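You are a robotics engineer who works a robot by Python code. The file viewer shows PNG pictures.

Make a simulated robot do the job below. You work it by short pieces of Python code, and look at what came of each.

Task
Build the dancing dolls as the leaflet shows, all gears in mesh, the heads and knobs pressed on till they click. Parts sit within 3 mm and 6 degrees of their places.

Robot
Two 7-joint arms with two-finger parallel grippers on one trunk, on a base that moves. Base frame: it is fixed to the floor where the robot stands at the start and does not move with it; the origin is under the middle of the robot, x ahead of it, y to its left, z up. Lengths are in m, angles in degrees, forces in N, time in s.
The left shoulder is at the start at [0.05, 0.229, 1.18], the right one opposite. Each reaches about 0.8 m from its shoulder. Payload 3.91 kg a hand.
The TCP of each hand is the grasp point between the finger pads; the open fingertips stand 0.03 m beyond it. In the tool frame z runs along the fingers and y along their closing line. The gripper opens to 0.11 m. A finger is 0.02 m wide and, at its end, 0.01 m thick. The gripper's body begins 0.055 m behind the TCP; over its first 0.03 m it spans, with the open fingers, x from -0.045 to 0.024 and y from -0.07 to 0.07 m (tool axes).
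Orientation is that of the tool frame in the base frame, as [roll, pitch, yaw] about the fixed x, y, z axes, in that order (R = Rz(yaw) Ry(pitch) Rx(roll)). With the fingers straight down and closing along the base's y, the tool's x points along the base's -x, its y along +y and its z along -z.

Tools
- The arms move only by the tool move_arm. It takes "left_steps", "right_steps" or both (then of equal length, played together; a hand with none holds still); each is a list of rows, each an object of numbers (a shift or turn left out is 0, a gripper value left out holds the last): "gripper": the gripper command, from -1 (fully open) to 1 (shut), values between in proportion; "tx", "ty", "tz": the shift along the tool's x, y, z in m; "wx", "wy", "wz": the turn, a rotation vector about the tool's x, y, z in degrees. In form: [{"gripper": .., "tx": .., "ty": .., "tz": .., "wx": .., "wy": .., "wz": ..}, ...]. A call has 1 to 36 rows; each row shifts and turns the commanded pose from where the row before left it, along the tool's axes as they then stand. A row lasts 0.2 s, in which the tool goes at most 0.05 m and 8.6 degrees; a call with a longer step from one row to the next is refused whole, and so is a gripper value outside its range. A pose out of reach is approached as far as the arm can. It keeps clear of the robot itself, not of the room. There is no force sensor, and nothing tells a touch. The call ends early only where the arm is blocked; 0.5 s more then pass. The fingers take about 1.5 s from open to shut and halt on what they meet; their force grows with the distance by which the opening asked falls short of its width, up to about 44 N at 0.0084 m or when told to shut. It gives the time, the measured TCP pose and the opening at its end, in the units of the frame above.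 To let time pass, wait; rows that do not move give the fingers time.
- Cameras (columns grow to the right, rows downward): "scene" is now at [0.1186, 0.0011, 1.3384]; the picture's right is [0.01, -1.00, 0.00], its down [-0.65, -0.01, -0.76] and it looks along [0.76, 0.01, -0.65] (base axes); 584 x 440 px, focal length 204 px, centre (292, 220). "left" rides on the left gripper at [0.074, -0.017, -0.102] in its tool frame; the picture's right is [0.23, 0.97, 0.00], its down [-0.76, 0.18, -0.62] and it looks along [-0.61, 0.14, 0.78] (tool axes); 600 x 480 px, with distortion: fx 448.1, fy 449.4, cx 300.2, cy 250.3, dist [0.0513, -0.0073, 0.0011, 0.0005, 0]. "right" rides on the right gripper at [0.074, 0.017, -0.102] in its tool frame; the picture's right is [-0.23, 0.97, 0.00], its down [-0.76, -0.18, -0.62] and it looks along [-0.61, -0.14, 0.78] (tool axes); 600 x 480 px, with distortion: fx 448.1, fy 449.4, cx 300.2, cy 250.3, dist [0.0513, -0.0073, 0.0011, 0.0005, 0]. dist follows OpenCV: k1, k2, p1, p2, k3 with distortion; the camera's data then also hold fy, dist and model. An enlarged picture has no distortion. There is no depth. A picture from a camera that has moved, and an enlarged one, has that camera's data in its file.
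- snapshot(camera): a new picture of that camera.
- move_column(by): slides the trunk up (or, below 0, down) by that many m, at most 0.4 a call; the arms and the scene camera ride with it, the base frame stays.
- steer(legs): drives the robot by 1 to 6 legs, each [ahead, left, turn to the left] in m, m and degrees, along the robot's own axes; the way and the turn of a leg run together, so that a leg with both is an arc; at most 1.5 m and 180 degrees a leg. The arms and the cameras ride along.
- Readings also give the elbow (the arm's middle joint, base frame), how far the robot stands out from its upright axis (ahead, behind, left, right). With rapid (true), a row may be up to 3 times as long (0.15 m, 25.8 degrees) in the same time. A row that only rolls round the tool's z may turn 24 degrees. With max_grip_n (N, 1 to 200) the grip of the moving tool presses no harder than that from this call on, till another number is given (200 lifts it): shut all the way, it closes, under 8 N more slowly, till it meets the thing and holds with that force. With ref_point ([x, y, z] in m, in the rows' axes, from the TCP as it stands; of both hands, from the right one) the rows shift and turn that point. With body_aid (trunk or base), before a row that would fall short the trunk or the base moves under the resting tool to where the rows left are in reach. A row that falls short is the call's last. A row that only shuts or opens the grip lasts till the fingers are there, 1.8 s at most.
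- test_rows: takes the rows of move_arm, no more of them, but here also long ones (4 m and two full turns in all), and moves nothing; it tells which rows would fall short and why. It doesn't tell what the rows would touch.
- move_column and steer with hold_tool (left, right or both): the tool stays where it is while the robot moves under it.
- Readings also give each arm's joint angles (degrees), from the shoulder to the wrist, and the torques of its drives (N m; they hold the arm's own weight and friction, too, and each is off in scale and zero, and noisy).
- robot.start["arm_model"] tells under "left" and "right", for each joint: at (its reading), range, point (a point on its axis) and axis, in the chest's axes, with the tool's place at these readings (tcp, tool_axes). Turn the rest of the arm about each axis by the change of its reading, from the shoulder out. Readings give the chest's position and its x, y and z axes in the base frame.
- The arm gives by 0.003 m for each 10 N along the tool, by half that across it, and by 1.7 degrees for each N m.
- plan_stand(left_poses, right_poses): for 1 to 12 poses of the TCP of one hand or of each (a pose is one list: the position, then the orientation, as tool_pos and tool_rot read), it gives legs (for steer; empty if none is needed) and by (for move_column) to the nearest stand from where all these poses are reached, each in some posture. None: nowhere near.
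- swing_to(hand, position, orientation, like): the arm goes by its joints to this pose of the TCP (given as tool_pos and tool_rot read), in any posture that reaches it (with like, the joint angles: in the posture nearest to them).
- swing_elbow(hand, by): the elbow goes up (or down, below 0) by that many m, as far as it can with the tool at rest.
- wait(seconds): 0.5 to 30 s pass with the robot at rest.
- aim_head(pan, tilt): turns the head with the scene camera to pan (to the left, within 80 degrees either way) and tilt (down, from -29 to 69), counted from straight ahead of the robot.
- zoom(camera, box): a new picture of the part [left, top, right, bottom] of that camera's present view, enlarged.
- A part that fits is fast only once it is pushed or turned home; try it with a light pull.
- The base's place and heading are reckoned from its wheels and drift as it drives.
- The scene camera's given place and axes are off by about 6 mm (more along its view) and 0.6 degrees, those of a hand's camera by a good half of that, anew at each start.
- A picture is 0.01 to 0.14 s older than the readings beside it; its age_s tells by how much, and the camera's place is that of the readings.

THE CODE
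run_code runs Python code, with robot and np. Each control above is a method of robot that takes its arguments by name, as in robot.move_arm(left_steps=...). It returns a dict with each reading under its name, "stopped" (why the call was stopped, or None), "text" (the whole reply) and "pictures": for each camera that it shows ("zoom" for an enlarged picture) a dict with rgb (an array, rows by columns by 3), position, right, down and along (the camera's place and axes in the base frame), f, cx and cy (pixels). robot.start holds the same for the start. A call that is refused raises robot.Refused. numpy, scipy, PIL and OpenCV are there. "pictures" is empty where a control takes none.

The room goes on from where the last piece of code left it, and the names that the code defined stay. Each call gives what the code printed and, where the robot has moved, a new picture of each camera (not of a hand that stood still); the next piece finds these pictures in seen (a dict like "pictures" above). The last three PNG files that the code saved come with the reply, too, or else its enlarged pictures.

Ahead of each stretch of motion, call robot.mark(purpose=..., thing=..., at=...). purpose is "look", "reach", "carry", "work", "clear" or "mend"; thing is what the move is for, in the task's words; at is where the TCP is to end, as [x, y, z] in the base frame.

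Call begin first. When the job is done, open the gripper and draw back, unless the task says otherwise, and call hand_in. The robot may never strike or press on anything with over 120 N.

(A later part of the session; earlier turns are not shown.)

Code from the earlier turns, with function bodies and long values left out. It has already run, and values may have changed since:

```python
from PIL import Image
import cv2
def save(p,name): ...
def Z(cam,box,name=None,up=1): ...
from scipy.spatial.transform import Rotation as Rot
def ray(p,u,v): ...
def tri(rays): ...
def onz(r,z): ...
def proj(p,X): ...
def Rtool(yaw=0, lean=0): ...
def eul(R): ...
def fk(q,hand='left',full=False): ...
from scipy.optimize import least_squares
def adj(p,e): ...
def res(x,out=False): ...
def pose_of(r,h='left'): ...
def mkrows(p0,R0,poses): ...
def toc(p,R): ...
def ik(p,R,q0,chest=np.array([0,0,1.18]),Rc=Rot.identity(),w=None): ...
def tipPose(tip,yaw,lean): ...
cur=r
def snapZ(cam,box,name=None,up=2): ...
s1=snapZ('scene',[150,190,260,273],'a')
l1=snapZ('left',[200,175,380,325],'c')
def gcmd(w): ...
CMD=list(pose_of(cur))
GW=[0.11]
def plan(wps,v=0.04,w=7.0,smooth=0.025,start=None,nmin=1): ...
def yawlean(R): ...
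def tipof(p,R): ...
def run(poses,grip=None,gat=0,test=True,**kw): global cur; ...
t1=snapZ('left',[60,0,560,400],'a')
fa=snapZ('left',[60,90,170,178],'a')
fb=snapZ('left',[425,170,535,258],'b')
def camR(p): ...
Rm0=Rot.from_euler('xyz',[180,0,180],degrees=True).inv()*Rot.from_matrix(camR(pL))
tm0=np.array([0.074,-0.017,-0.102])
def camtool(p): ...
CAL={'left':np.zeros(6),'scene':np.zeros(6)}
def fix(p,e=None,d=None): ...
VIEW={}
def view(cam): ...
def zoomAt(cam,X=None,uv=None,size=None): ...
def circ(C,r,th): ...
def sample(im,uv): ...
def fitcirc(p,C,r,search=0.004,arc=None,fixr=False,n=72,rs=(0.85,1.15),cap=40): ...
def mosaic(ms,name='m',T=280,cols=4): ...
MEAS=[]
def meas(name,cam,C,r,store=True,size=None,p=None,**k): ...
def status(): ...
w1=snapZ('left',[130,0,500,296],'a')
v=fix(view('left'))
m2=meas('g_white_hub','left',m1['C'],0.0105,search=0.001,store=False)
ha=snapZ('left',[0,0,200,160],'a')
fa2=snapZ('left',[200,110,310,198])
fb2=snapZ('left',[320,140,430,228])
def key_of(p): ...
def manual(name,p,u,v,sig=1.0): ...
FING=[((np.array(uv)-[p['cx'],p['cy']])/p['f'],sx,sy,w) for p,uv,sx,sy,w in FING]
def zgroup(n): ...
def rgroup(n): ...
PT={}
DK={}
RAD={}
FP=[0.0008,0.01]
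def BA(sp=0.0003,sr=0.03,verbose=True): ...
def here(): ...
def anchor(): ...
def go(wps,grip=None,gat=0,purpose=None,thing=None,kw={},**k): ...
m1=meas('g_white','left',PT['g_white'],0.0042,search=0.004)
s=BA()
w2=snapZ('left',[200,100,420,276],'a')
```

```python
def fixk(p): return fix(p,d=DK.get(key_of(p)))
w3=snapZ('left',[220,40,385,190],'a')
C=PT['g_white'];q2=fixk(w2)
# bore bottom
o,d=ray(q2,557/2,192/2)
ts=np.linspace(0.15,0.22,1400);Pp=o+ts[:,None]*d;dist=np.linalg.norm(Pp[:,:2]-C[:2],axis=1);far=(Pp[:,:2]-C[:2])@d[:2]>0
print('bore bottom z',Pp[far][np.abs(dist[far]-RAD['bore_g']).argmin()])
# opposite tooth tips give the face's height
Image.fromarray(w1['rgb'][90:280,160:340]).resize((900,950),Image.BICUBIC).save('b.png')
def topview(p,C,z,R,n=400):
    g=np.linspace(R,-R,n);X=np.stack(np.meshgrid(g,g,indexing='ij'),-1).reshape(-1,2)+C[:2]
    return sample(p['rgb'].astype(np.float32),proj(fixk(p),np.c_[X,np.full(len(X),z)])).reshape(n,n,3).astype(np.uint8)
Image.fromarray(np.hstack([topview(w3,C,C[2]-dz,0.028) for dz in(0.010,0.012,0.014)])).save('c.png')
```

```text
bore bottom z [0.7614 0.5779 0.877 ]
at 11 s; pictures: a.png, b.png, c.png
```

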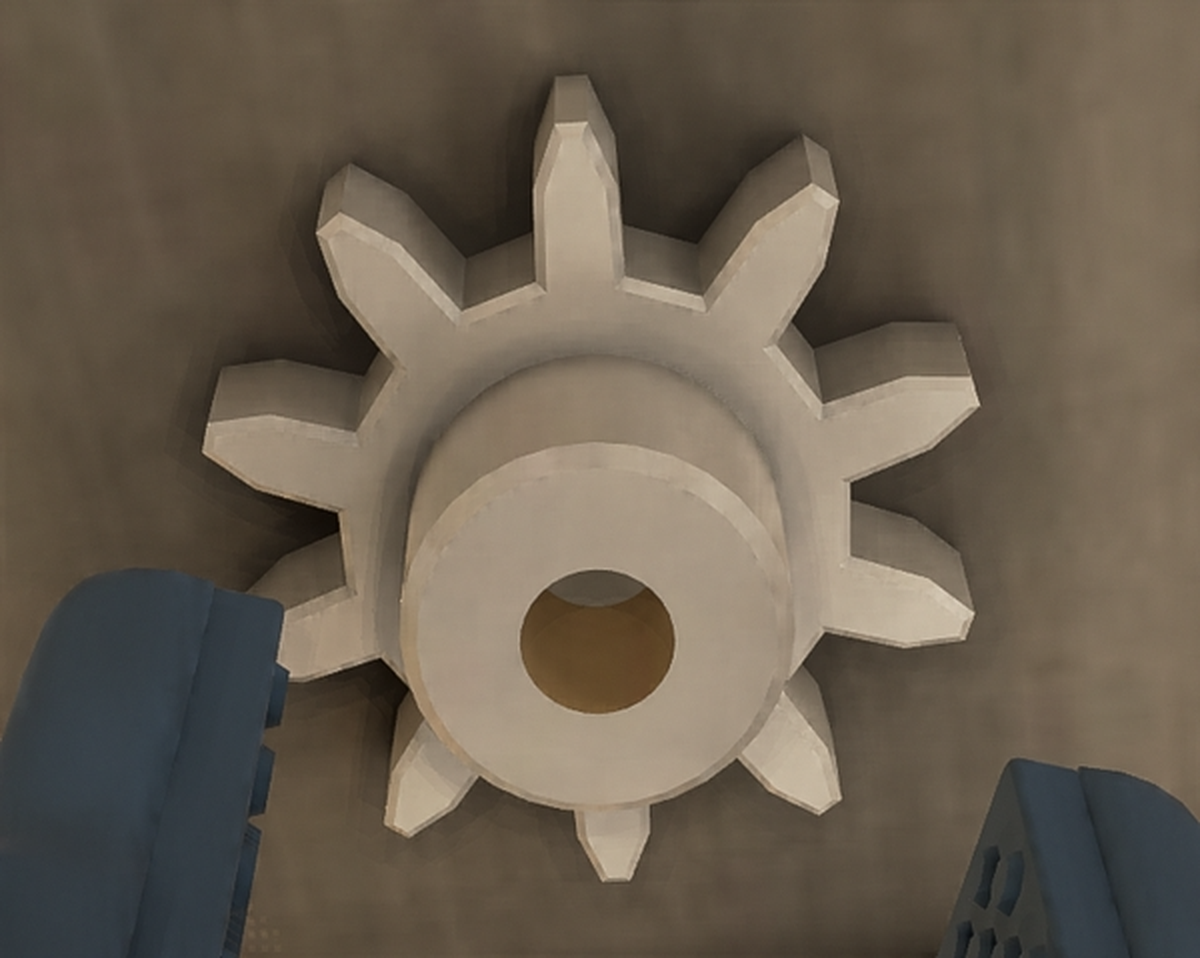

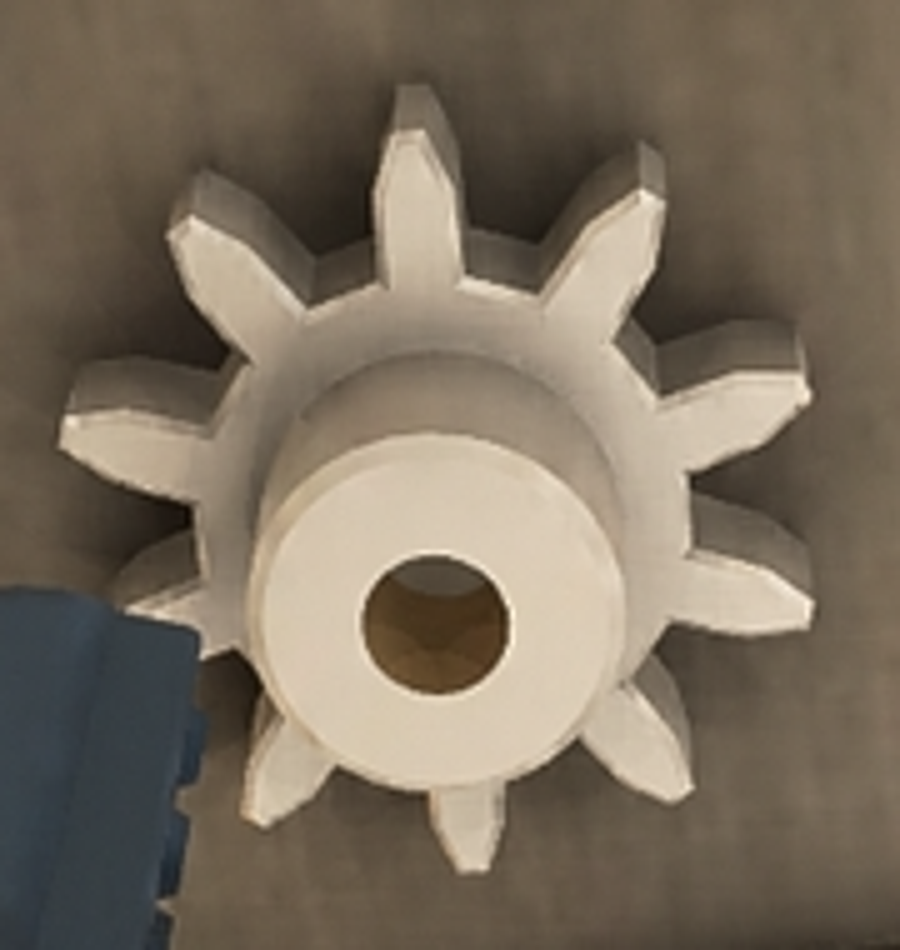

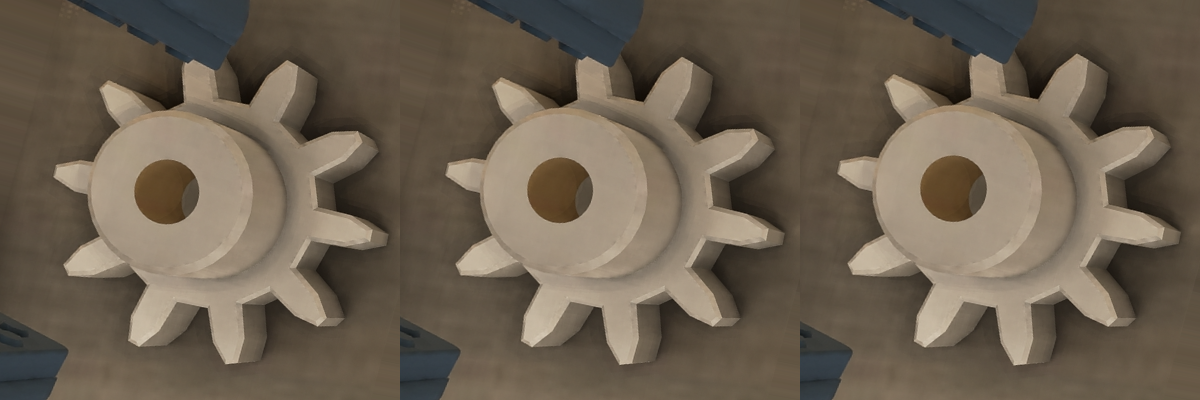

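```python
tips={0:(571,123),1:(824,195),2:(975,390),3:(970,627),4:(830,807),5:(615,881),6:(399,830),8:(206,438),9:(330,222)}
q3=fixk(w3)
def f(x): return (proj(q3,circ([C[0],C[1],x[0]],x[1],x[2]+np.radians(36)*np.array(list(tips))*x[3]))-np.array(list(tips.values()))/2).ravel()
for sg in(1,-1):
    so=least_squares(lambda x:f(np.r_[x,sg]),[0.879,0.022,-1.8]);print(sg,so.x,so.cost)
    if so.cost<50: sol=np.r_[so.x,sg]
bt={0:(571,76),1:(813,141),9:(336,173)}
so=least_squares(lambda x:(proj(q3,circ([C[0],C[1],x[0]],sol[1],sol[2]+np.radians(36)*np.array(list(bt))*sol[3]))-np.array(list(bt.values()))/2).ravel(),[0.87]);print(so.x,so.cost)
print('rim',onz(ray(q2,500/2,525/2),so.x[0]),onz(ray(q2,1150/2,447/2),so.x[0]))
F=onz(ray(q2,500/2,525/2),so.x[0]);o,d=ray(q2,505/2,602/2);print('rim top',o+d*(F[1]-o[1])/d[1])
```

```text
1 [ 0.8713  0.002  -0.7248] 167113.83100379244
-1 [ 0.8763  0.0232 -1.7722] 4.635446890987668
[0.8674] 0.8991274175147891
rim [0.7744 0.6092 0.8674] [0.7219 0.6157 0.8674]
rim top [0.7739 0.6092 0.8789]
at 11 s; pictures: none, as the robot has not moved
```

```python
def grip(w,n=None):
    global cur
    kw={} if n is None else dict(max_grip_n=n)
    cur=robot.move_arm(left_steps=[dict(gripper=gcmd(w))],**kw);GW[0]=w;status()
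def go(wps,grip=None,gat=0,purpose=None,thing=None,kw={},anch=0.5,**k):
    p,R=here();CMD[0]=CMD[0]+anch*(p-CMD[0]);CMD[1]=Rot.from_rotvec(anch*(R*CMD[1].inv()).as_rotvec())*CMD[1]
    if purpose: robot.mark(purpose=purpose,thing=thing,at=[float(x) for x in wps[-1][0]])
    return run(plan(wps,**k),grip,gat,**kw)
go([tipPose([0.7602,0.5738,0.8818],62,0)],v=0.02,purpose='reach',thing='white gear')
m1=meas('g_white','left',PT['g_white'],0.0042,search=0.003);s=BA()
p,R=here();print('gear in tool',R.inv().apply(PT['g_white']-DK[m1['key']][:3]-p))
w4=snapZ('left',[200,80,420,256],'a')
```

```text
t 11.4 stop None tip(cam) [0.7614 0.5736 0.8817] yaw,lean,roll [62.1   0.13  0.32] cam-cmd mm [ 1.3  -0.37 -0.13] [0.27 0.23 0.1 ] w 0.0337
   q [105.8, 138.6, -96.7, 62.2, -102.7, 88.0, -127.6] elbow z 1.1171 head [0.1753 0.068  1.3384] tq [-4.23, -2.65, 6.39, 1.44, 0.06, 0.1, -0.15]
g_white left C [0.7601 0.5722 0.8907] r 4.28 inl 1.00 moved [-0.25 -1.55]
cost 12.5 n 12
left mm [-1.12  0.56  7.4 ] deg [-0.202 -0.01   0.082] sd [0.54 0.39 0.66] [0.15  0.191 0.112]
scene mm [0. 0. 0.] deg [ 0.  0. -0.] sd [6. 6. 6.] [0.6 0.6 0.6]
finger [0.0008 0.0097] z {'g': (np.float64(0.8907), np.float64(1.36)), 'h': (np.float64(0.8968), np.float64(2.35)), 's': (np.float64(0.915), np.float64(50.0))} r {'bore_g': np.float64(4.267), 'bore_s': np.float64(4.14)}
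big []
last stops [(('left', 9.3), array([-0.53,  0.01, -0.14]), array([-0.001,  0.016,  0.007])), (('left', 10.6), array([ 0.21, -0.68, -0.04]), array([-0.012, -0.005, -0.004])), (('left', 11.4), array([0.09, 0.88, 0.1 ]), array([ 0.012, -0.002,  0.   ]))]
gear in tool [0.0017 0.0005 0.021 ]
at 11 s; pictures: scene, left, a.png
```

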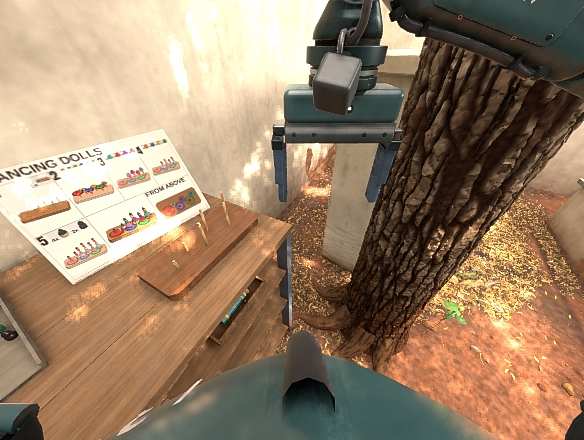

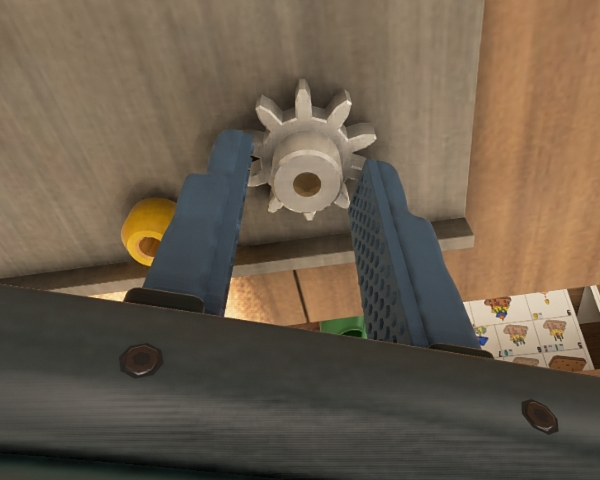

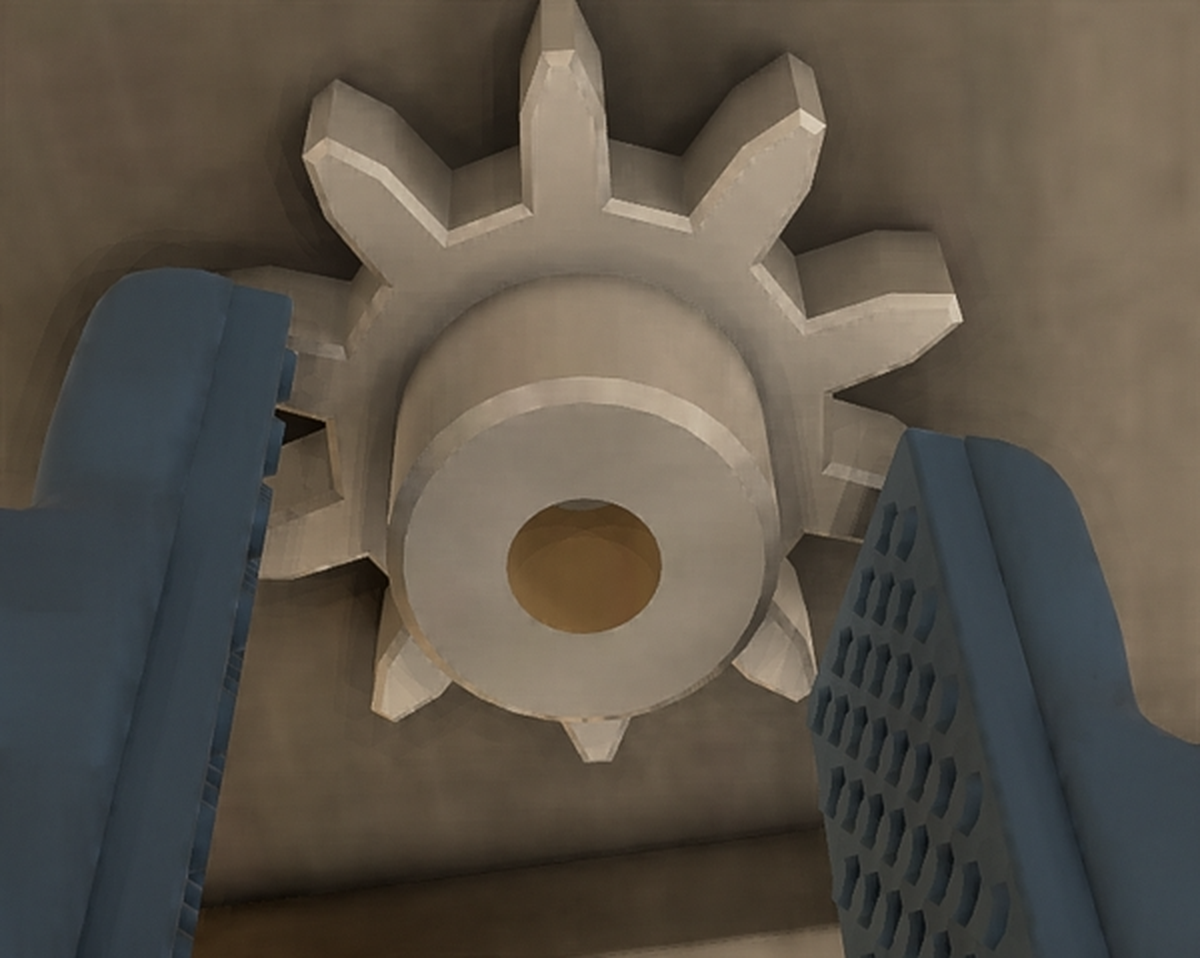

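```python
for k in sorted(k for k in VIEW if k[0]=='scene'):
    g=cv2.cvtColor(VIEW[k]['rgb'],cv2.COLOR_RGB2GRAY).astype(np.float32)[120:310,20:300]
    if k[1]==6.8:g0=g
    print(k,VIEW[k]['position'],np.round(cv2.phaseCorrelate(g0,g)[0],2))
grip(0,14)
s=BA(sp=0.0008,sr=0.025)
m1=meas('held','left',PT['g_white'],0.0042,search=0.003,store=False)
def incam(m,r=None):
    """a circle's centre in the camera's axes, by its apparent size"""
    return np.r_[m['xy'],1]*(r/m['ra'])
def cam2tool(c): return (Rm0*Rot.from_rotvec(CAL['left'][3:])).apply(c)+tm0+Rm0.apply(CAL['left'][:3])
print('held in tool',cam2tool(incam(m1,RAD['bore_g'])));print('before',cam2tool(incam(MEAS[-1],RAD['bore_g'])))
w4=snapZ('left',[200,80,420,256],'a',1.4)
```

```text
('scene', 6.8) [0.1753 0.068  1.3372] [0. 0.]
('scene', 9.3) [0.1752 0.0679 1.3363] [-0.18 -0.18]
('scene', 10.6) [0.1752 0.0679 1.3363] [-0.18 -0.17]
('scene', 11.4) [0.1753 0.068  1.3384] [0.24 0.26]
t 12.9 stop None tip(cam) [0.762  0.5742 0.8821] yaw,lean,roll [62.21  0.27 -0.26] cam-cmd mm [1.58 0.31 0.28] [ 0.12 -0.35  0.21] w 0.0208
   q [105.8, 139.1, -96.4, 62.8, -102.5, 87.7, -127.5] elbow z 1.1158 head [0.1753 0.0679 1.3384] tq [-4.49, -2.8, 6.28, 1.68, 0.05, 0.08, -0.13]
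cost 5.7 n 12
left mm [-0.84  0.6   7.24] deg [-0.195 -0.101  0.017] sd [0.61 0.52 0.67] [0.203 0.216 0.117]
scene mm [ 0.  0. -0.] deg [ 0. -0. -0.] sd [6. 6. 6.] [0.6 0.6 0.6]
finger [0.0008 0.0097] z {'g': (np.float64(0.8912), np.float64(1.84)), 'h': (np.float64(0.8961), np.float64(2.96)), 's': (np.float64(0.915), np.float64(50.0))} r {'bore_g': np.float64(4.259), 'bore_s': np.float64(4.145)}
big []
last stops [(('left', 9.3), array([-0.68,  0.07, -0.33]), array([-0.   ,  0.003,  0.001])), (('left', 10.6), array([ 0.17, -0.84,  0.18]), array([-0.002, -0.   , -0.   ])), (('left', 11.4), array([ 0.14,  0.97, -0.02]), array([ 0.002, -0.   ,  0.   ]))]
held left C [0.7611 0.5721 0.8912] r 4.24 inl 1.00 moved [ 0.93 -0.84]
held in tool [ 0.0019 -0.0002  0.0214]
before [0.0021 0.0005 0.0204]
at 13 s; pictures: scene, left, a.png
```

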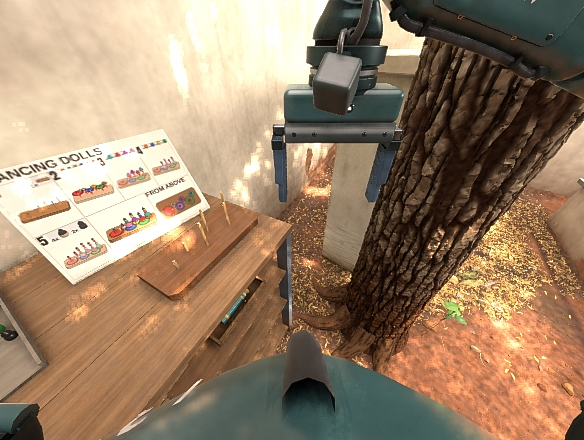

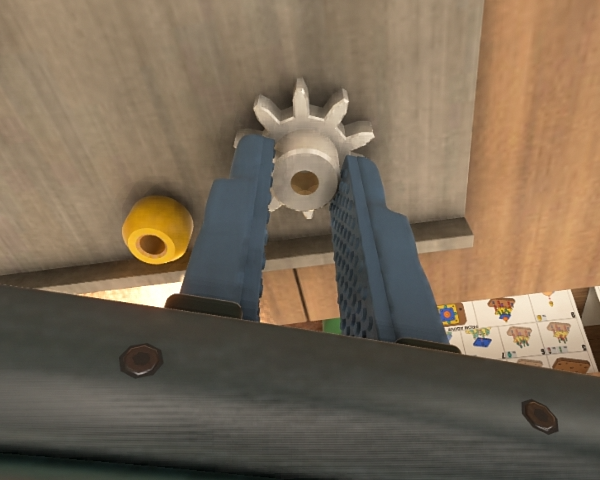

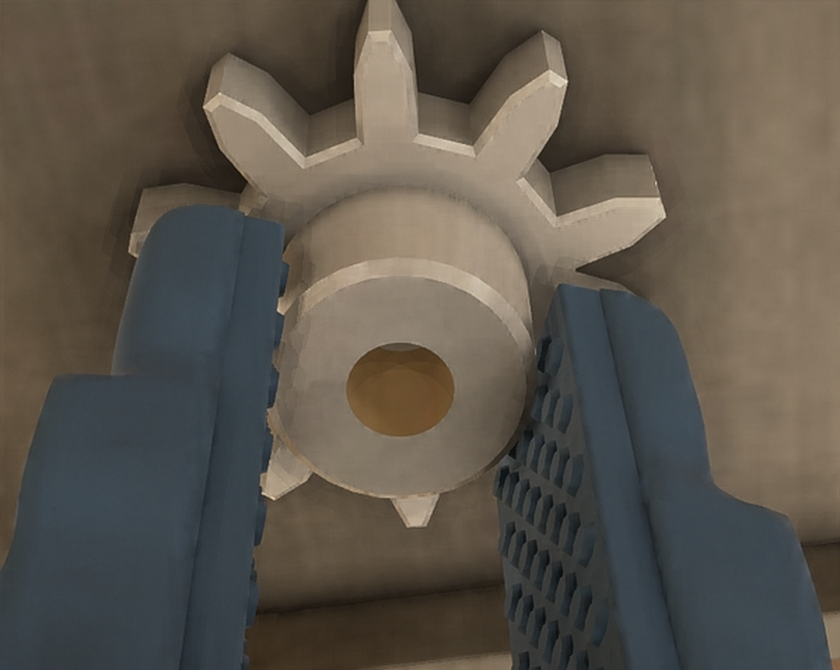

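```python
l1['key']=key_of(l1);s1['key']=key_of(s1)
tipS1=[(249,756),(351,558),(514,352),(527,204),(777,137),(751,22)]
for i,uv in enumerate([(752,226),(654,610)]): print(tri([ray(fix(l1),*np.array(uv)/2),ray(fix(s1),*np.array(tipS1[i])/2)]))
ms=[]
for i,uv in enumerate([(752,226),(654,610)]): ms.append(meas('p%d'%i,'left',onz(ray(fix(l1),*np.array(uv)/2),0.922),0.003,p=l1,search=0.001))
for i in range(6):
    X=onz(ray(fix(s1),*np.array(tipS1[i])/2),0.922 if i<2 else 0.975)
    ms.append(meas('p%d'%i,'scene',X,0.003,search=0.0015,rs=(.95,1.1)))
mosaic(ms)
```

```text
(array([ 0.5879, -0.1006,  0.9194]), [0.003655162295766984, 0.0036551622957669417])
(array([ 0.6176, -0.1597,  0.9182]), [0.0037988189309628995, 0.0037988189309628223])
p0 left C [ 0.5856 -0.0952  0.922 ] r 2.98 inl 1.00 moved [0.13 0.03]
p1 left C [ 0.6136 -0.1525  0.922 ] r 2.93 inl 0.82 moved [0.12 0.  ]
p0 scene C [ 0.5879 -0.1036  0.922 ] r 3.01 inl 1.00 moved [ 0.22 -0.17]
p1 scene C [ 0.6166 -0.1616  0.922 ] r 2.90 inl 0.88 moved [-0.35  0.1 ]
p2 scene C [ 0.5799 -0.2033  0.975 ] r 3.13 inl 0.99 moved [ 0.14 -0.19]
p3 scene C [ 0.6229 -0.2524  0.975 ] r 3.12 inl 0.89 moved [ 0.3  -0.33]
p4 scene C [ 0.5803 -0.3064  0.975 ] r 3.02 inl 0.94 moved [-0.16  0.3 ]
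p5 scene C [ 0.6274 -0.3519  0.975 ] r 3.00 inl 0.81 moved [-0.46  0.53]
at 13 s; pictures: m.png
```

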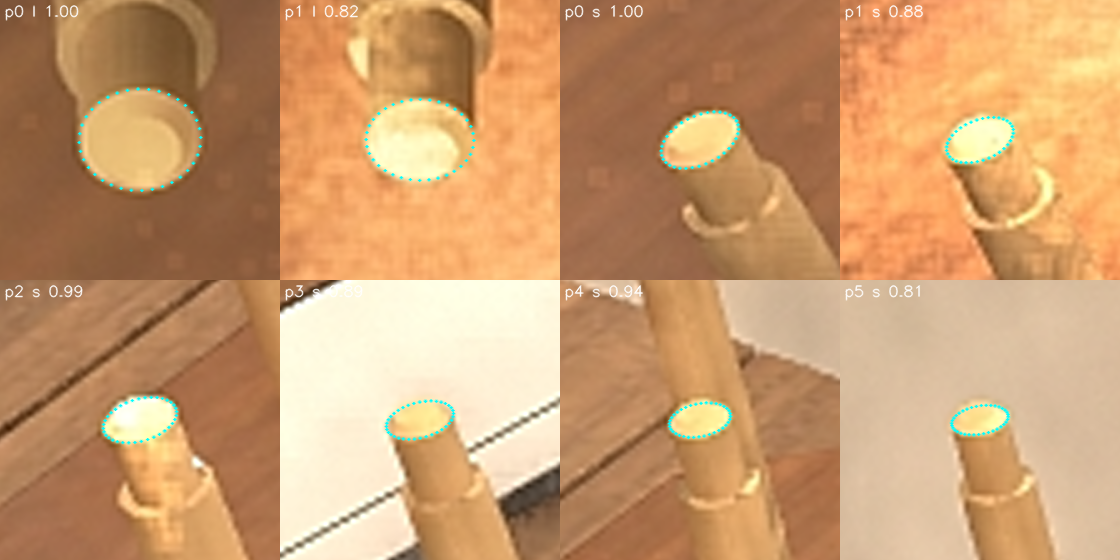

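```python
def BA2(verbose=True): return BA(sp=0.0007,sr=0.03,verbose=verbose)
BA2(False)
go([tipPose([0.762,0.574,0.94],62,0),tipPose([0.70,0.36,1.005],45,0),tipPose([0.63,0.03,1.015],15,0),tipPose([0.614,-0.153,1.0],0,0)],purpose='carry',thing='white gear',anch=0.3,smooth=0.04)
ms=[meas(n,'left',PT[n],0.003,search=0.006,rs=(.95,1.05)) for n in('p0','p1')]
mh=meas('held','left',tipof(*here())+[0,0,0.009],0.0042,search=0.004,store=False);print(cam2tool(incam(mh,RAD['bore_g'])))
mosaic(ms+[mh])
```

```text
t 18.0 stop None tip(cam) [ 0.6123 -0.153   0.9956] yaw,lean,roll [0.05 0.27 0.2 ] cam-cmd mm [-1.83 -0.09 -4.39] [ 0.2  -0.27  0.05] w 0.0208
   q [88.4, 54.3, -81.1, 90.7, -91.2, 97.9, -78.0] elbow z 1.1777 head [0.1754 0.068  1.3384] tq [9.33, 0.25, 7.36, 0.3, -0.06, 0.02, -0.12]
p0 left C [ 0.5855 -0.0956  0.9199] r 2.98 inl 1.00 moved [-1.05  0.78]
p1 left C [ 0.6105 -0.1546  0.9199] r 2.91 inl 0.29 moved [-4.3  -0.51]
held left C [ 0.6101 -0.1532  1.0046] r 4.25 inl 1.00 moved [-2.17 -0.25]
[ 0.0019 -0.0002  0.0214]
at 18 s; pictures: scene, left, m.png
```

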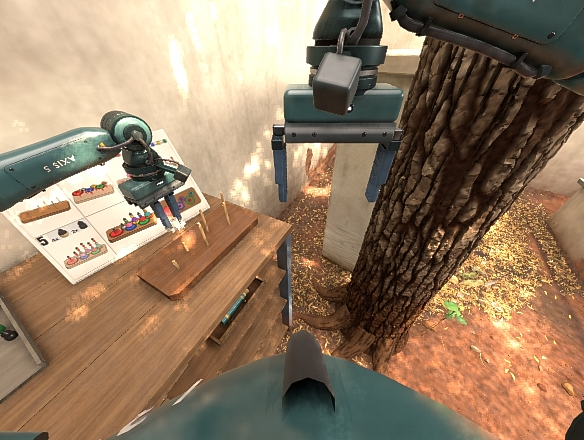

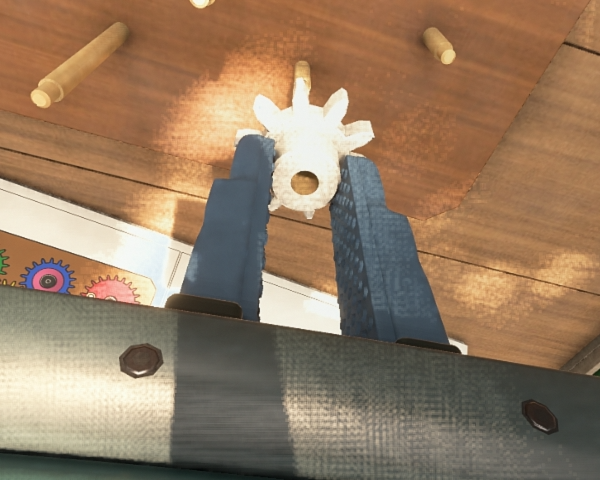

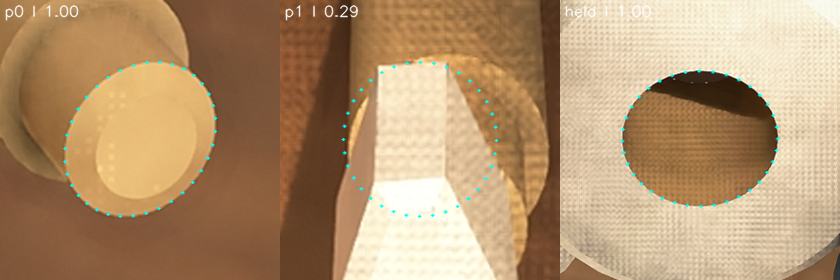

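```python
def drop(name,cam='left'): MEAS[:]=[x for x in MEAS if not(x['name']==name and x['key']==(cam,cur['time']))]
drop('p1')
def xyg(n): return n.split(':')[0]
def zgroup(n):
    if ':' in n:
        b,t=n.split(':')
        if t=='foot':return 'board'
        if t=='sh':return 'shs' if b in('p0','p1') else 'sht'
        return t
    if n in('p0','p1'):return 'ps'
    if n in('p2','p3','p4','p5'):return 'pt'
    if n[0] in 'gsbhk':return n[0]
    return n
def rgroup(n):
    if ':' in n:
        t=n.split(':')[1];return 'shaft' if t in('foot','sh') else t
    return {'g':'bore_g','s':'bore_s','b':'bore_b','p':'tip','h':'bun','k':'knob'}.get(n[0],n)
ZG={};XY={};SD={}
def BA(sp=0.0007,sr=0.03,verbose=True):
    names=sorted({xyg(m['name']) for m in MEAS});zs=sorted({zgroup(m['name']) for m in MEAS});keys=sorted({m['key'] for m in MEAS});rg=sorted({rgroup(m['name']) for m in MEAS if m['ra']})
    z0={z:ZG.get(z) or np.mean([m['C'][2] for m in MEAS if zgroup(m['name'])==z and 'C' in m] or [0.9]) for z in zs}
    x0=[CAL['left'],CAL['scene'],FP,np.concatenate([XY[n] if n in XY else [onz(ray(fix(m['p']),*m['uv']),z0[zgroup(m['name'])])[:2] for m in MEAS if xyg(m['name'])==n][0] for n in names]),[z0[z] for z in zs],[RAD.get(g,0.004) for g in rg],np.concatenate([DK.get(k,np.zeros(6)) for k in keys])]
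    ix=np.cumsum([0]+[len(a) for a in x0]);x0=np.concatenate(x0)
    ni=np.array([names.index(xyg(m['name'])) for m in MEAS]);zi=np.array([zs.index(zgroup(m['name'])) for m in MEAS]);ki=np.array([keys.index(m['key']) for m in MEAS])
    KP={m['key']:m['p'] for m in MEAS};KR=np.array([camR(KP[k]) for k in keys]);KT=np.array([KP[k]['position'] for k in keys]);kc=np.array([0 if k[0]=='left' else 1 for k in keys])
    xy=np.array([m['xy'] for m in MEAS]);sg=np.array([m.get('sig',0.5)/m['p']['f'] for m in MEAS]);hr=np.array([bool(m['ra']) for m in MEAS]);ra=np.array([m['ra'] or 1 for m in MEAS]);ri=np.array([rg.index(rgroup(m['name'])) if m['ra'] else 0 for m in MEAS])
    spk=np.where(kc==0,sp,0.0003)[:,None];FX=np.array([a[0] for a in FING])
    def f(x):
        E=x[:12].reshape(2,6);P=x[ix[3]:ix[4]].reshape(-1,2);Zs=x[ix[4]:ix[5]];Rr=x[ix[5]:ix[6]];D=x[ix[6]:].reshape(-1,6)
        T=KT+np.einsum('kij,kj->ki',KR,E[kc,:3])+D[:,:3];R=Rot.from_rotvec(D[:,3:]).as_matrix()@KR@Rot.from_rotvec(E[kc,3:]).as_matrix()
        c=np.einsum('mij,mi->mj',R[ki],np.c_[P[ni],Zs[zi]]-T[ki])
        r=[((c[:,:2]/c[:,2:]-xy)/sg[:,None]).ravel(),np.where(hr,(Rr[ri]/c[:,2]-ra)/(sg*0.7),0)]
        Rc=Rm0*Rot.from_rotvec(E[0,3:]);tc=tm0+Rm0.apply(E[0,:3])
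        cf=Rc.inv().apply(np.array([[sx*x[13],sy*(w/2+x[12]),0.03] for _,sx,sy,w in FING])-tc)
        r.append(((cf[:,:2]/cf[:,2:]-FX)/0.002).ravel())
        r+=[E[0,:3]/[.003,.003,.006],E[0,3:]/np.radians(.35),E[1,:3]/[.006,.006,.012],E[1,3:]/np.radians(.6),[(x[12]-.0008)/.001,(x[13]-.01)/.0005],(D[:,:3]/spk).ravel(),(D[:,3:]/np.radians(sr)).ravel(),(Zs-x0[ix[4]:ix[5]])/0.05]
        return np.concatenate(r)
    s=least_squares(f,x0,x_scale=1e-3,loss='soft_l1',f_scale=2.0,max_nfev=25);x=s.x;sd=np.sqrt(np.diag(np.linalg.pinv(s.jac.T@s.jac)))
    CAL['left'],CAL['scene']=x[:6],x[6:12];FP[:]=x[12:14]
    for i,n in enumerate(names):XY[n]=x[ix[3]+2*i:ix[3]+2*i+2]
    for i,z in enumerate(zs):ZG[z]=float(x[ix[4]+i])
    for m in MEAS:PT[m['name']]=np.r_[XY[xyg(m['name'])],ZG[zgroup(m['name'])]]
    for i,g in enumerate(rg):RAD[g]=float(x[ix[5]+i])
    for i,k in enumerate(keys):DK[k]=x[ix[6]+6*i:ix[6]+6*i+6]
    rr=s.fun[:2*len(MEAS)].reshape(-1,2);big=[(m['name'],m['key'],rr[i].round(1).tolist()) for i,m in enumerate(MEAS) if np.abs(rr[i]).max()>3]
    if verbose:
        for c,o in(('left',0),('scene',6)):print(c,'mm',(x[o:o+3]*1e3).round(2),'deg',np.degrees(x[o+3:o+6]).round(3),'sd',(sd[o:o+3]*1e3).round(2),np.degrees(sd[o+3:o+6]).round(3))
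        print('z',{z:(round(ZG[z],4),round(float(sd[ix[4]+i])*1e3,2)) for i,z in enumerate(zs)},'r',{g:round(RAD[g]*1e3,3) for g in rg})
    print('cost',round(s.cost,1),'n',len(MEAS),'big',big[-6:],'now',[(k[0],(DK[k][:3]*1e3).round(2).tolist(),np.degrees(DK[k][3:]).round(2).tolist()) for k in keys if k[1]==cur['time']])
    return s
for n in PT: XY[n]=PT[n][:2];ZG[zgroup(n)]=float(PT[n][2])
v=fix(view('left'))
ms=[meas('p3','left',onz(ray(v,40,98),0.973),0.003,search=0.002,rs=(.95,1.05))]
BA(verbose=False)
def foot(i,cam,p=None,search=0.002):
    m=meas('p%d:foot'%i,cam,np.r_[XY['p%d'%i],ZG.get('board',0.886)],0.0038,fixr=True,arc=(-85,85),search=search,p=p);m['ra']=None;m['sig']=1.2;return m
ms+=[foot(i,'left',search=0.003) for i in(0,1,3)]+[foot(i,'left',p=l1,search=0.003) for i in range(4)]+[foot(i,'scene',search=0.003) for i in range(5)]
mosaic(ms,T=220,cols=5)
sz=snapZ('scene',[130,185,230,260],'a')
```

```text
p3 left C [ 0.6172 -0.2412  0.973 ] r 3.00 inl 0.99 moved [0.29 0.19]
cost 56.2 n 22 big [('p0', ('scene', 12.9), [3.2, 2.3]), ('p3', ('scene', 12.9), [-9.6, -3.9])] now [('left', [-0.18, -0.07, -0.83], [0.01, -0.01, -0.02])]
p0:foot left C [ 0.5857 -0.0956  0.886 ] r 3.80 inl 0.71 moved [0.5  0.68]
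p1:foot left C [ 0.6138 -0.1528  0.886 ] r 3.80 inl 0.74 moved [-0.45  1.21]
p3:foot left C [ 0.6132 -0.2381  0.886 ] r 3.80 inl 0.09 moved [ 2.04 -2.43]
p0:foot left C [ 0.5865 -0.0968  0.886 ] r 3.80 inl 0.82 moved [ 1.24 -0.48]
p1:foot left C [ 0.6149 -0.1544  0.886 ] r 3.80 inl 0.71 moved [ 0.63 -0.44]
p2:foot left C [ 0.5666 -0.1847  0.886 ] r 3.80 inl 0.50 moved [-0.24  3.65]
p3:foot left C [ 0.6147 -0.2383  0.886 ] r 3.80 inl 0.71 moved [ 3.48 -2.63]
p0:foot scene C [ 0.5872 -0.0983  0.886 ] r 3.80 inl 0.41 moved [ 1.96 -2.04]
p1:foot scene C [ 0.6158 -0.1547  0.886 ] r 3.80 inl 0.68 moved [ 1.52 -0.73]
p2:foot scene C [ 0.5676 -0.1922  0.886 ] r 3.80 inl 0.71 moved [ 0.77 -3.94]
p3:foot scene C [ 0.6157 -0.2389  0.886 ] r 3.80 inl 0.59 moved [ 4.47 -3.26]
p4:foot scene C [ 0.5686 -0.2837  0.886 ] r 3.80 inl 0.74 moved [1.83 3.95]
at 18 s; pictures: m.png, a.png
```

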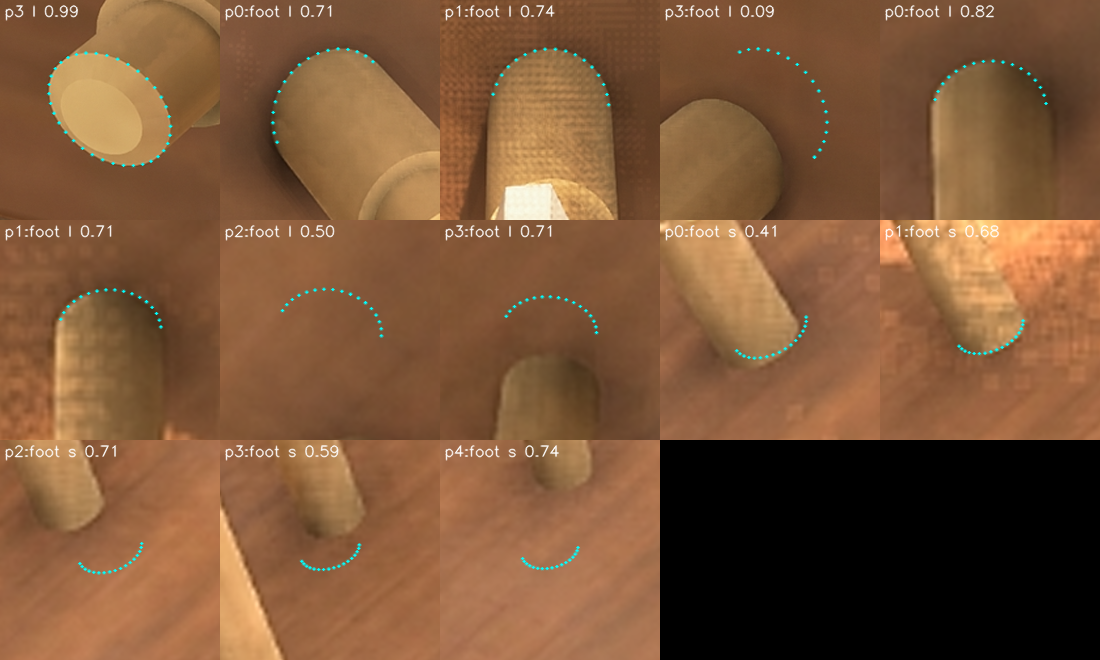

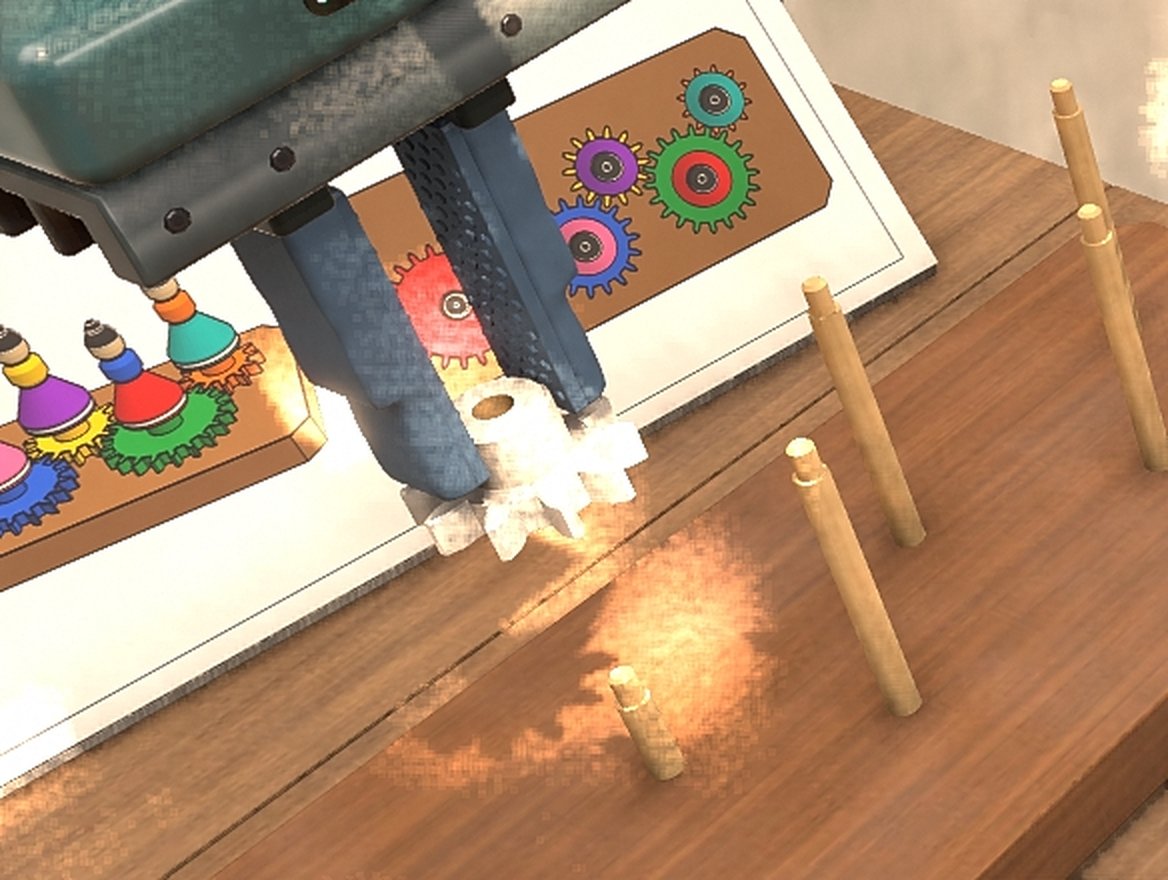

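```python
MEAS[:]=[m for m in MEAS if not m['name'].endswith(':foot')]
def BA(sp=0.0007,sr=0.03,verbose=True,loss='soft_l1'):
    names=sorted({xyg(m['name']) for m in MEAS});zs=sorted({zgroup(m['name']) for m in MEAS});keys=sorted({m['key'] for m in MEAS});rg=sorted({rgroup(m['name']) for m in MEAS if m['ra']})
    z0={z:ZG.get(z) or np.mean([m['C'][2] for m in MEAS if zgroup(m['name'])==z and 'C' in m] or [0.9]) for z in zs}
    x0=[CAL['left'],CAL['scene'],FP,np.concatenate([XY[n] if n in XY else [onz(ray(fix(m['p']),*m['uv']),z0[zgroup(m['name'])])[:2] for m in MEAS if xyg(m['name'])==n][0] for n in names]),[z0[z] for z in zs],[RAD.get(g,0.004) for g in rg],np.concatenate([DK.get(k,np.zeros(6)) for k in keys])]
    ix=np.cumsum([0]+[len(a) for a in x0]);x0=np.concatenate(x0)
    ni=np.array([names.index(xyg(m['name'])) for m in MEAS]);zi=np.array([zs.index(zgroup(m['name'])) for m in MEAS]);ki=np.array([keys.index(m['key']) for m in MEAS])
    KP={m['key']:m['p'] for m in MEAS};KR=np.array([camR(KP[k]) for k in keys]);KT=np.array([KP[k]['position'] for k in keys]);kc=np.array([0 if k[0]=='left' else 1 for k in keys])
    xy=np.array([m['xy'] for m in MEAS]);sg=np.array([m.get('sig',0.5)/m['p']['f'] for m in MEAS]);hr=np.array([bool(m['ra']) for m in MEAS]);ra=np.array([m['ra'] or 1 for m in MEAS]);ri=np.array([rg.index(rgroup(m['name'])) if m['ra'] else 0 for m in MEAS])
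    spk=np.where(kc==0,sp,0.0003)[:,None];FX=np.array([a[0] for a in FING]);nm=len(MEAS)
    def f(x):
        E=x[:12].reshape(2,6);P=x[ix[3]:ix[4]].reshape(-1,2);Zs=x[ix[4]:ix[5]];Rr=x[ix[5]:ix[6]];D=x[ix[6]:].reshape(-1,6)
        T=KT+np.einsum('kij,kj->ki',KR,E[kc,:3])+D[:,:3];R=Rot.from_rotvec(D[:,3:]).as_matrix()@KR@Rot.from_rotvec(E[kc,3:]).as_matrix()
        c=np.einsum('mij,mi->mj',R[ki],np.c_[P[ni],Zs[zi]]-T[ki])
        r=[((c[:,:2]/c[:,2:]-xy)/sg[:,None]).ravel(),np.where(hr,(Rr[ri]/c[:,2]-ra)/(sg*0.7),0)]
        Rc=Rm0*Rot.from_rotvec(E[0,3:]);tc=tm0+Rm0.apply(E[0,:3])
        cf=Rc.inv().apply(np.array([[sx*x[13],sy*(w/2+x[12]),0.03] for _,sx,sy,w in FING])-tc)
        r.append(((cf[:,:2]/cf[:,2:]-FX)/0.002).ravel())
        r+=[E[0,:3]/[.003,.003,.006],E[0,3:]/np.radians(.35),E[1,:3]/[.006,.006,.012],E[1,3:]/np.radians(.6),[(x[12]-.0008)/.001,(x[13]-.01)/.0005],(D[:,:3]/spk).ravel(),(D[:,3:]/np.radians(sr)).ravel(),(Zs-x0[ix[4]:ix[5]])/0.05]
        return np.concatenate(r)
    x=x0.copy();I=np.eye(len(x))*1e-7
    for it in range(12):
        r=f(x)
        if it<3 or it==11 or it==6: J=np.stack([(f(x+d)-r)/1e-7 for d in I],1)
        w=np.ones(len(r))
        if it>=2: w[:3*nm]=1/(1+(r[:3*nm]/2.5)**2)
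        Hs=(J*w[:,None]).T@J;x=x-np.linalg.solve(Hs+1e-3*np.eye(len(x)),J.T@(w*r))
    r=f(x);sd=np.sqrt(np.diag(np.linalg.pinv(Hs)))
    CAL['left'],CAL['scene']=x[:6],x[6:12];FP[:]=x[12:14]
    for i,n in enumerate(names):XY[n]=x[ix[3]+2*i:ix[3]+2*i+2]
    for i,z in enumerate(zs):ZG[z]=float(x[ix[4]+i])
    for m in MEAS:PT[m['name']]=np.r_[XY[xyg(m['name'])],ZG[zgroup(m['name'])]]
    for i,g in enumerate(rg):RAD[g]=float(x[ix[5]+i])
    for i,k in enumerate(keys):DK[k]=x[ix[6]+6*i:ix[6]+6*i+6]
    rr=r[:2*nm].reshape(-1,2);big=[(m['name'],m['key'],rr[i].round(1).tolist()) for i,m in enumerate(MEAS) if np.abs(rr[i]).max()>3]
    if verbose:
        for c,o in(('left',0),('scene',6)):print(c,'mm',(x[o:o+3]*1e3).round(2),'deg',np.degrees(x[o+3:o+6]).round(3),'sd',(sd[o:o+3]*1e3).round(2),np.degrees(sd[o+3:o+6]).round(3))
        print('z',{z:(round(ZG[z],4),round(float(sd[ix[4]+i])*1e3,2)) for i,z in enumerate(zs) if not z.startswith('held')},'r',{g:round(RAD[g]*1e3,3) for g in rg})
    print('cost',round(float((w*r*r).sum()/2),1),'n',nm,'big',len(big),big[-4:],'now',[(k[0],(DK[k][:3]*1e3).round(2).tolist(),np.degrees(DK[k][3:]).round(2).tolist()) for k in keys if k[1]==cur['time']])
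_rg=rgroup
def rgroup(n): return 'bore_'+n[4] if n.startswith('held') else _rg(n)
_zg=zgroup
def zgroup(n): return n if n.startswith('held') else _zg(n)
BA()
hn='heldg%.1f'%cur['time']
p,R=here();Hc=p+R.apply([0.0019,-0.0002,0.0212])
ms=[meas(hn,'left',Hc,0.00425,search=0.002),meas(hn,'scene',onz(ray(fix(sz),493/2,407/2),Hc[2]),0.00425,search=0.002)]
ms+=[meas('p%d'%i,'scene',PT['p%d'%i],0.003,search=0.002,rs=(.95,1.1)) for i in range(6)]
BA()
ms+=[foot(i,'left',search=0.002) for i in(0,1,3)]+[foot(i,'left',p=l1,search=0.002) for i in range(4)]+[foot(i,'scene',search=0.002) for i in range(5)]
mosaic(ms,T=200,cols=5)
```

```text
left mm [-0.73  0.89  7.44] deg [-0.072 -0.147  0.055] sd [0.52 0.45 0.84] [0.169 0.178 0.132]
scene mm [-3.03  4.13  1.13] deg [-0.394 -0.104 -0.   ] sd [3.96 4.23 3.49] [0.337 0.358 0.319]
z {'g': (0.8911, 2.13), 'h': (0.8949, 2.65), 'ps': (0.92, 1.38), 'pt': (0.9748, 1.77), 's': (0.9149, 50.0)} r {'bore_g': 4.256, 'bore_s': 4.143, 'tip': 2.973}
cost 6.2 n 22 big 0 [] now [('left', [0.16, -0.11, 0.3], [-0.0, -0.0, -0.0])]
heldg18.0 left C [ 0.6103 -0.1532  1.0044] r 4.25 inl 1.00 moved [-0.08  0.03]
heldg18.0 scene C [ 0.6113 -0.1533  1.0044] r 4.14 inl 1.00 moved [-0.01  0.03]
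p0 scene C [ 0.5857 -0.0957  0.92  ] r 2.99 inl 1.00 moved [ 0.07 -0.02]
p1 scene C [ 0.6139 -0.1529  0.92  ] r 2.94 inl 0.92 moved [0.21 0.14]
p2 scene C [ 0.5748 -0.1927  0.9748] r 3.06 inl 0.97 moved [0.11 0.08]
p3 scene C [ 0.6166 -0.2404  0.9748] r 3.03 inl 0.86 moved [0.16 0.16]
p4 scene C [ 0.5746 -0.2935  0.9748] r 2.95 inl 0.99 moved [ 0.18 -0.06]
p5 scene C [ 0.6205 -0.3374  0.9748] r 2.84 inl 0.83 moved [0.16 0.11]
left mm [-0.73  0.98  7.48] deg [-0.035 -0.148  0.065] sd [0.51 0.41 0.84] [0.155 0.175 0.13 ]
scene mm [-1.94  4.48  1.47] deg [-0.444 -0.183  0.129] sd [3.39 3.94 2.77] [0.322 0.288 0.23 ]
z {'g': (0.8911, 1.38), 'h': (0.8947, 2.61), 'ps': (0.9199, 1.3), 'pt': (0.9741, 1.37), 's': (0.9149, 50.0)} r {'bore_g': 4.254, 'bore_s': 4.142, 'tip': 2.981}
cost 7.4 n 30 big 0 [] now [('left', [0.15, -0.12, 0.33], [-0.0, -0.0, -0.0]), ('scene', [-0.03, -0.02, -0.01], [0.0, 0.0, -0.0])]
p0:foot left C [ 0.5854 -0.0955  0.886 ] r 3.80 inl 0.71 moved [-0.24  0.14]
p1:foot left C [ 0.6135 -0.1528  0.886 ] r 3.80 inl 0.76 moved [-0.19  0.16]
p3:foot left C [ 0.6167 -0.2413  0.886 ] r 3.80 inl 0.71 moved [-0.06 -0.39]
p0:foot left C [ 0.5859 -0.0962  0.886 ] r 3.80 inl 0.82 moved [ 0.31 -0.56]
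p1:foot left C [ 0.6142 -0.1556  0.886 ] r 3.80 inl 0.35 moved [ 0.53 -2.64]
p2:foot left C [ 0.5753 -0.1942  0.886 ] r 3.80 inl 0.82 moved [ 0.4  -1.16]
p3:foot left C [ 0.6176 -0.2426  0.886 ] r 3.80 inl 0.88 moved [ 0.77 -1.76]
p0:foot scene C [ 0.5863 -0.0961  0.886 ] r 3.80 inl 0.74 moved [ 0.71 -0.43]
p1:foot scene C [ 0.6145 -0.1534  0.886 ] r 3.80 inl 0.74 moved [ 0.82 -0.46]
p2:foot scene C [ 0.5761 -0.1942  0.886 ] r 3.80 inl 0.56 moved [ 1.19 -1.18]
p3:foot scene C [ 0.6179 -0.242   0.886 ] r 3.80 inl 0.68 moved [ 1.09 -1.14]
p4:foot scene C [ 0.5755 -0.2946  0.886 ] r 3.80 inl 0.91 moved [ 1.03 -0.85]
at 18 s; pictures: m.png
```

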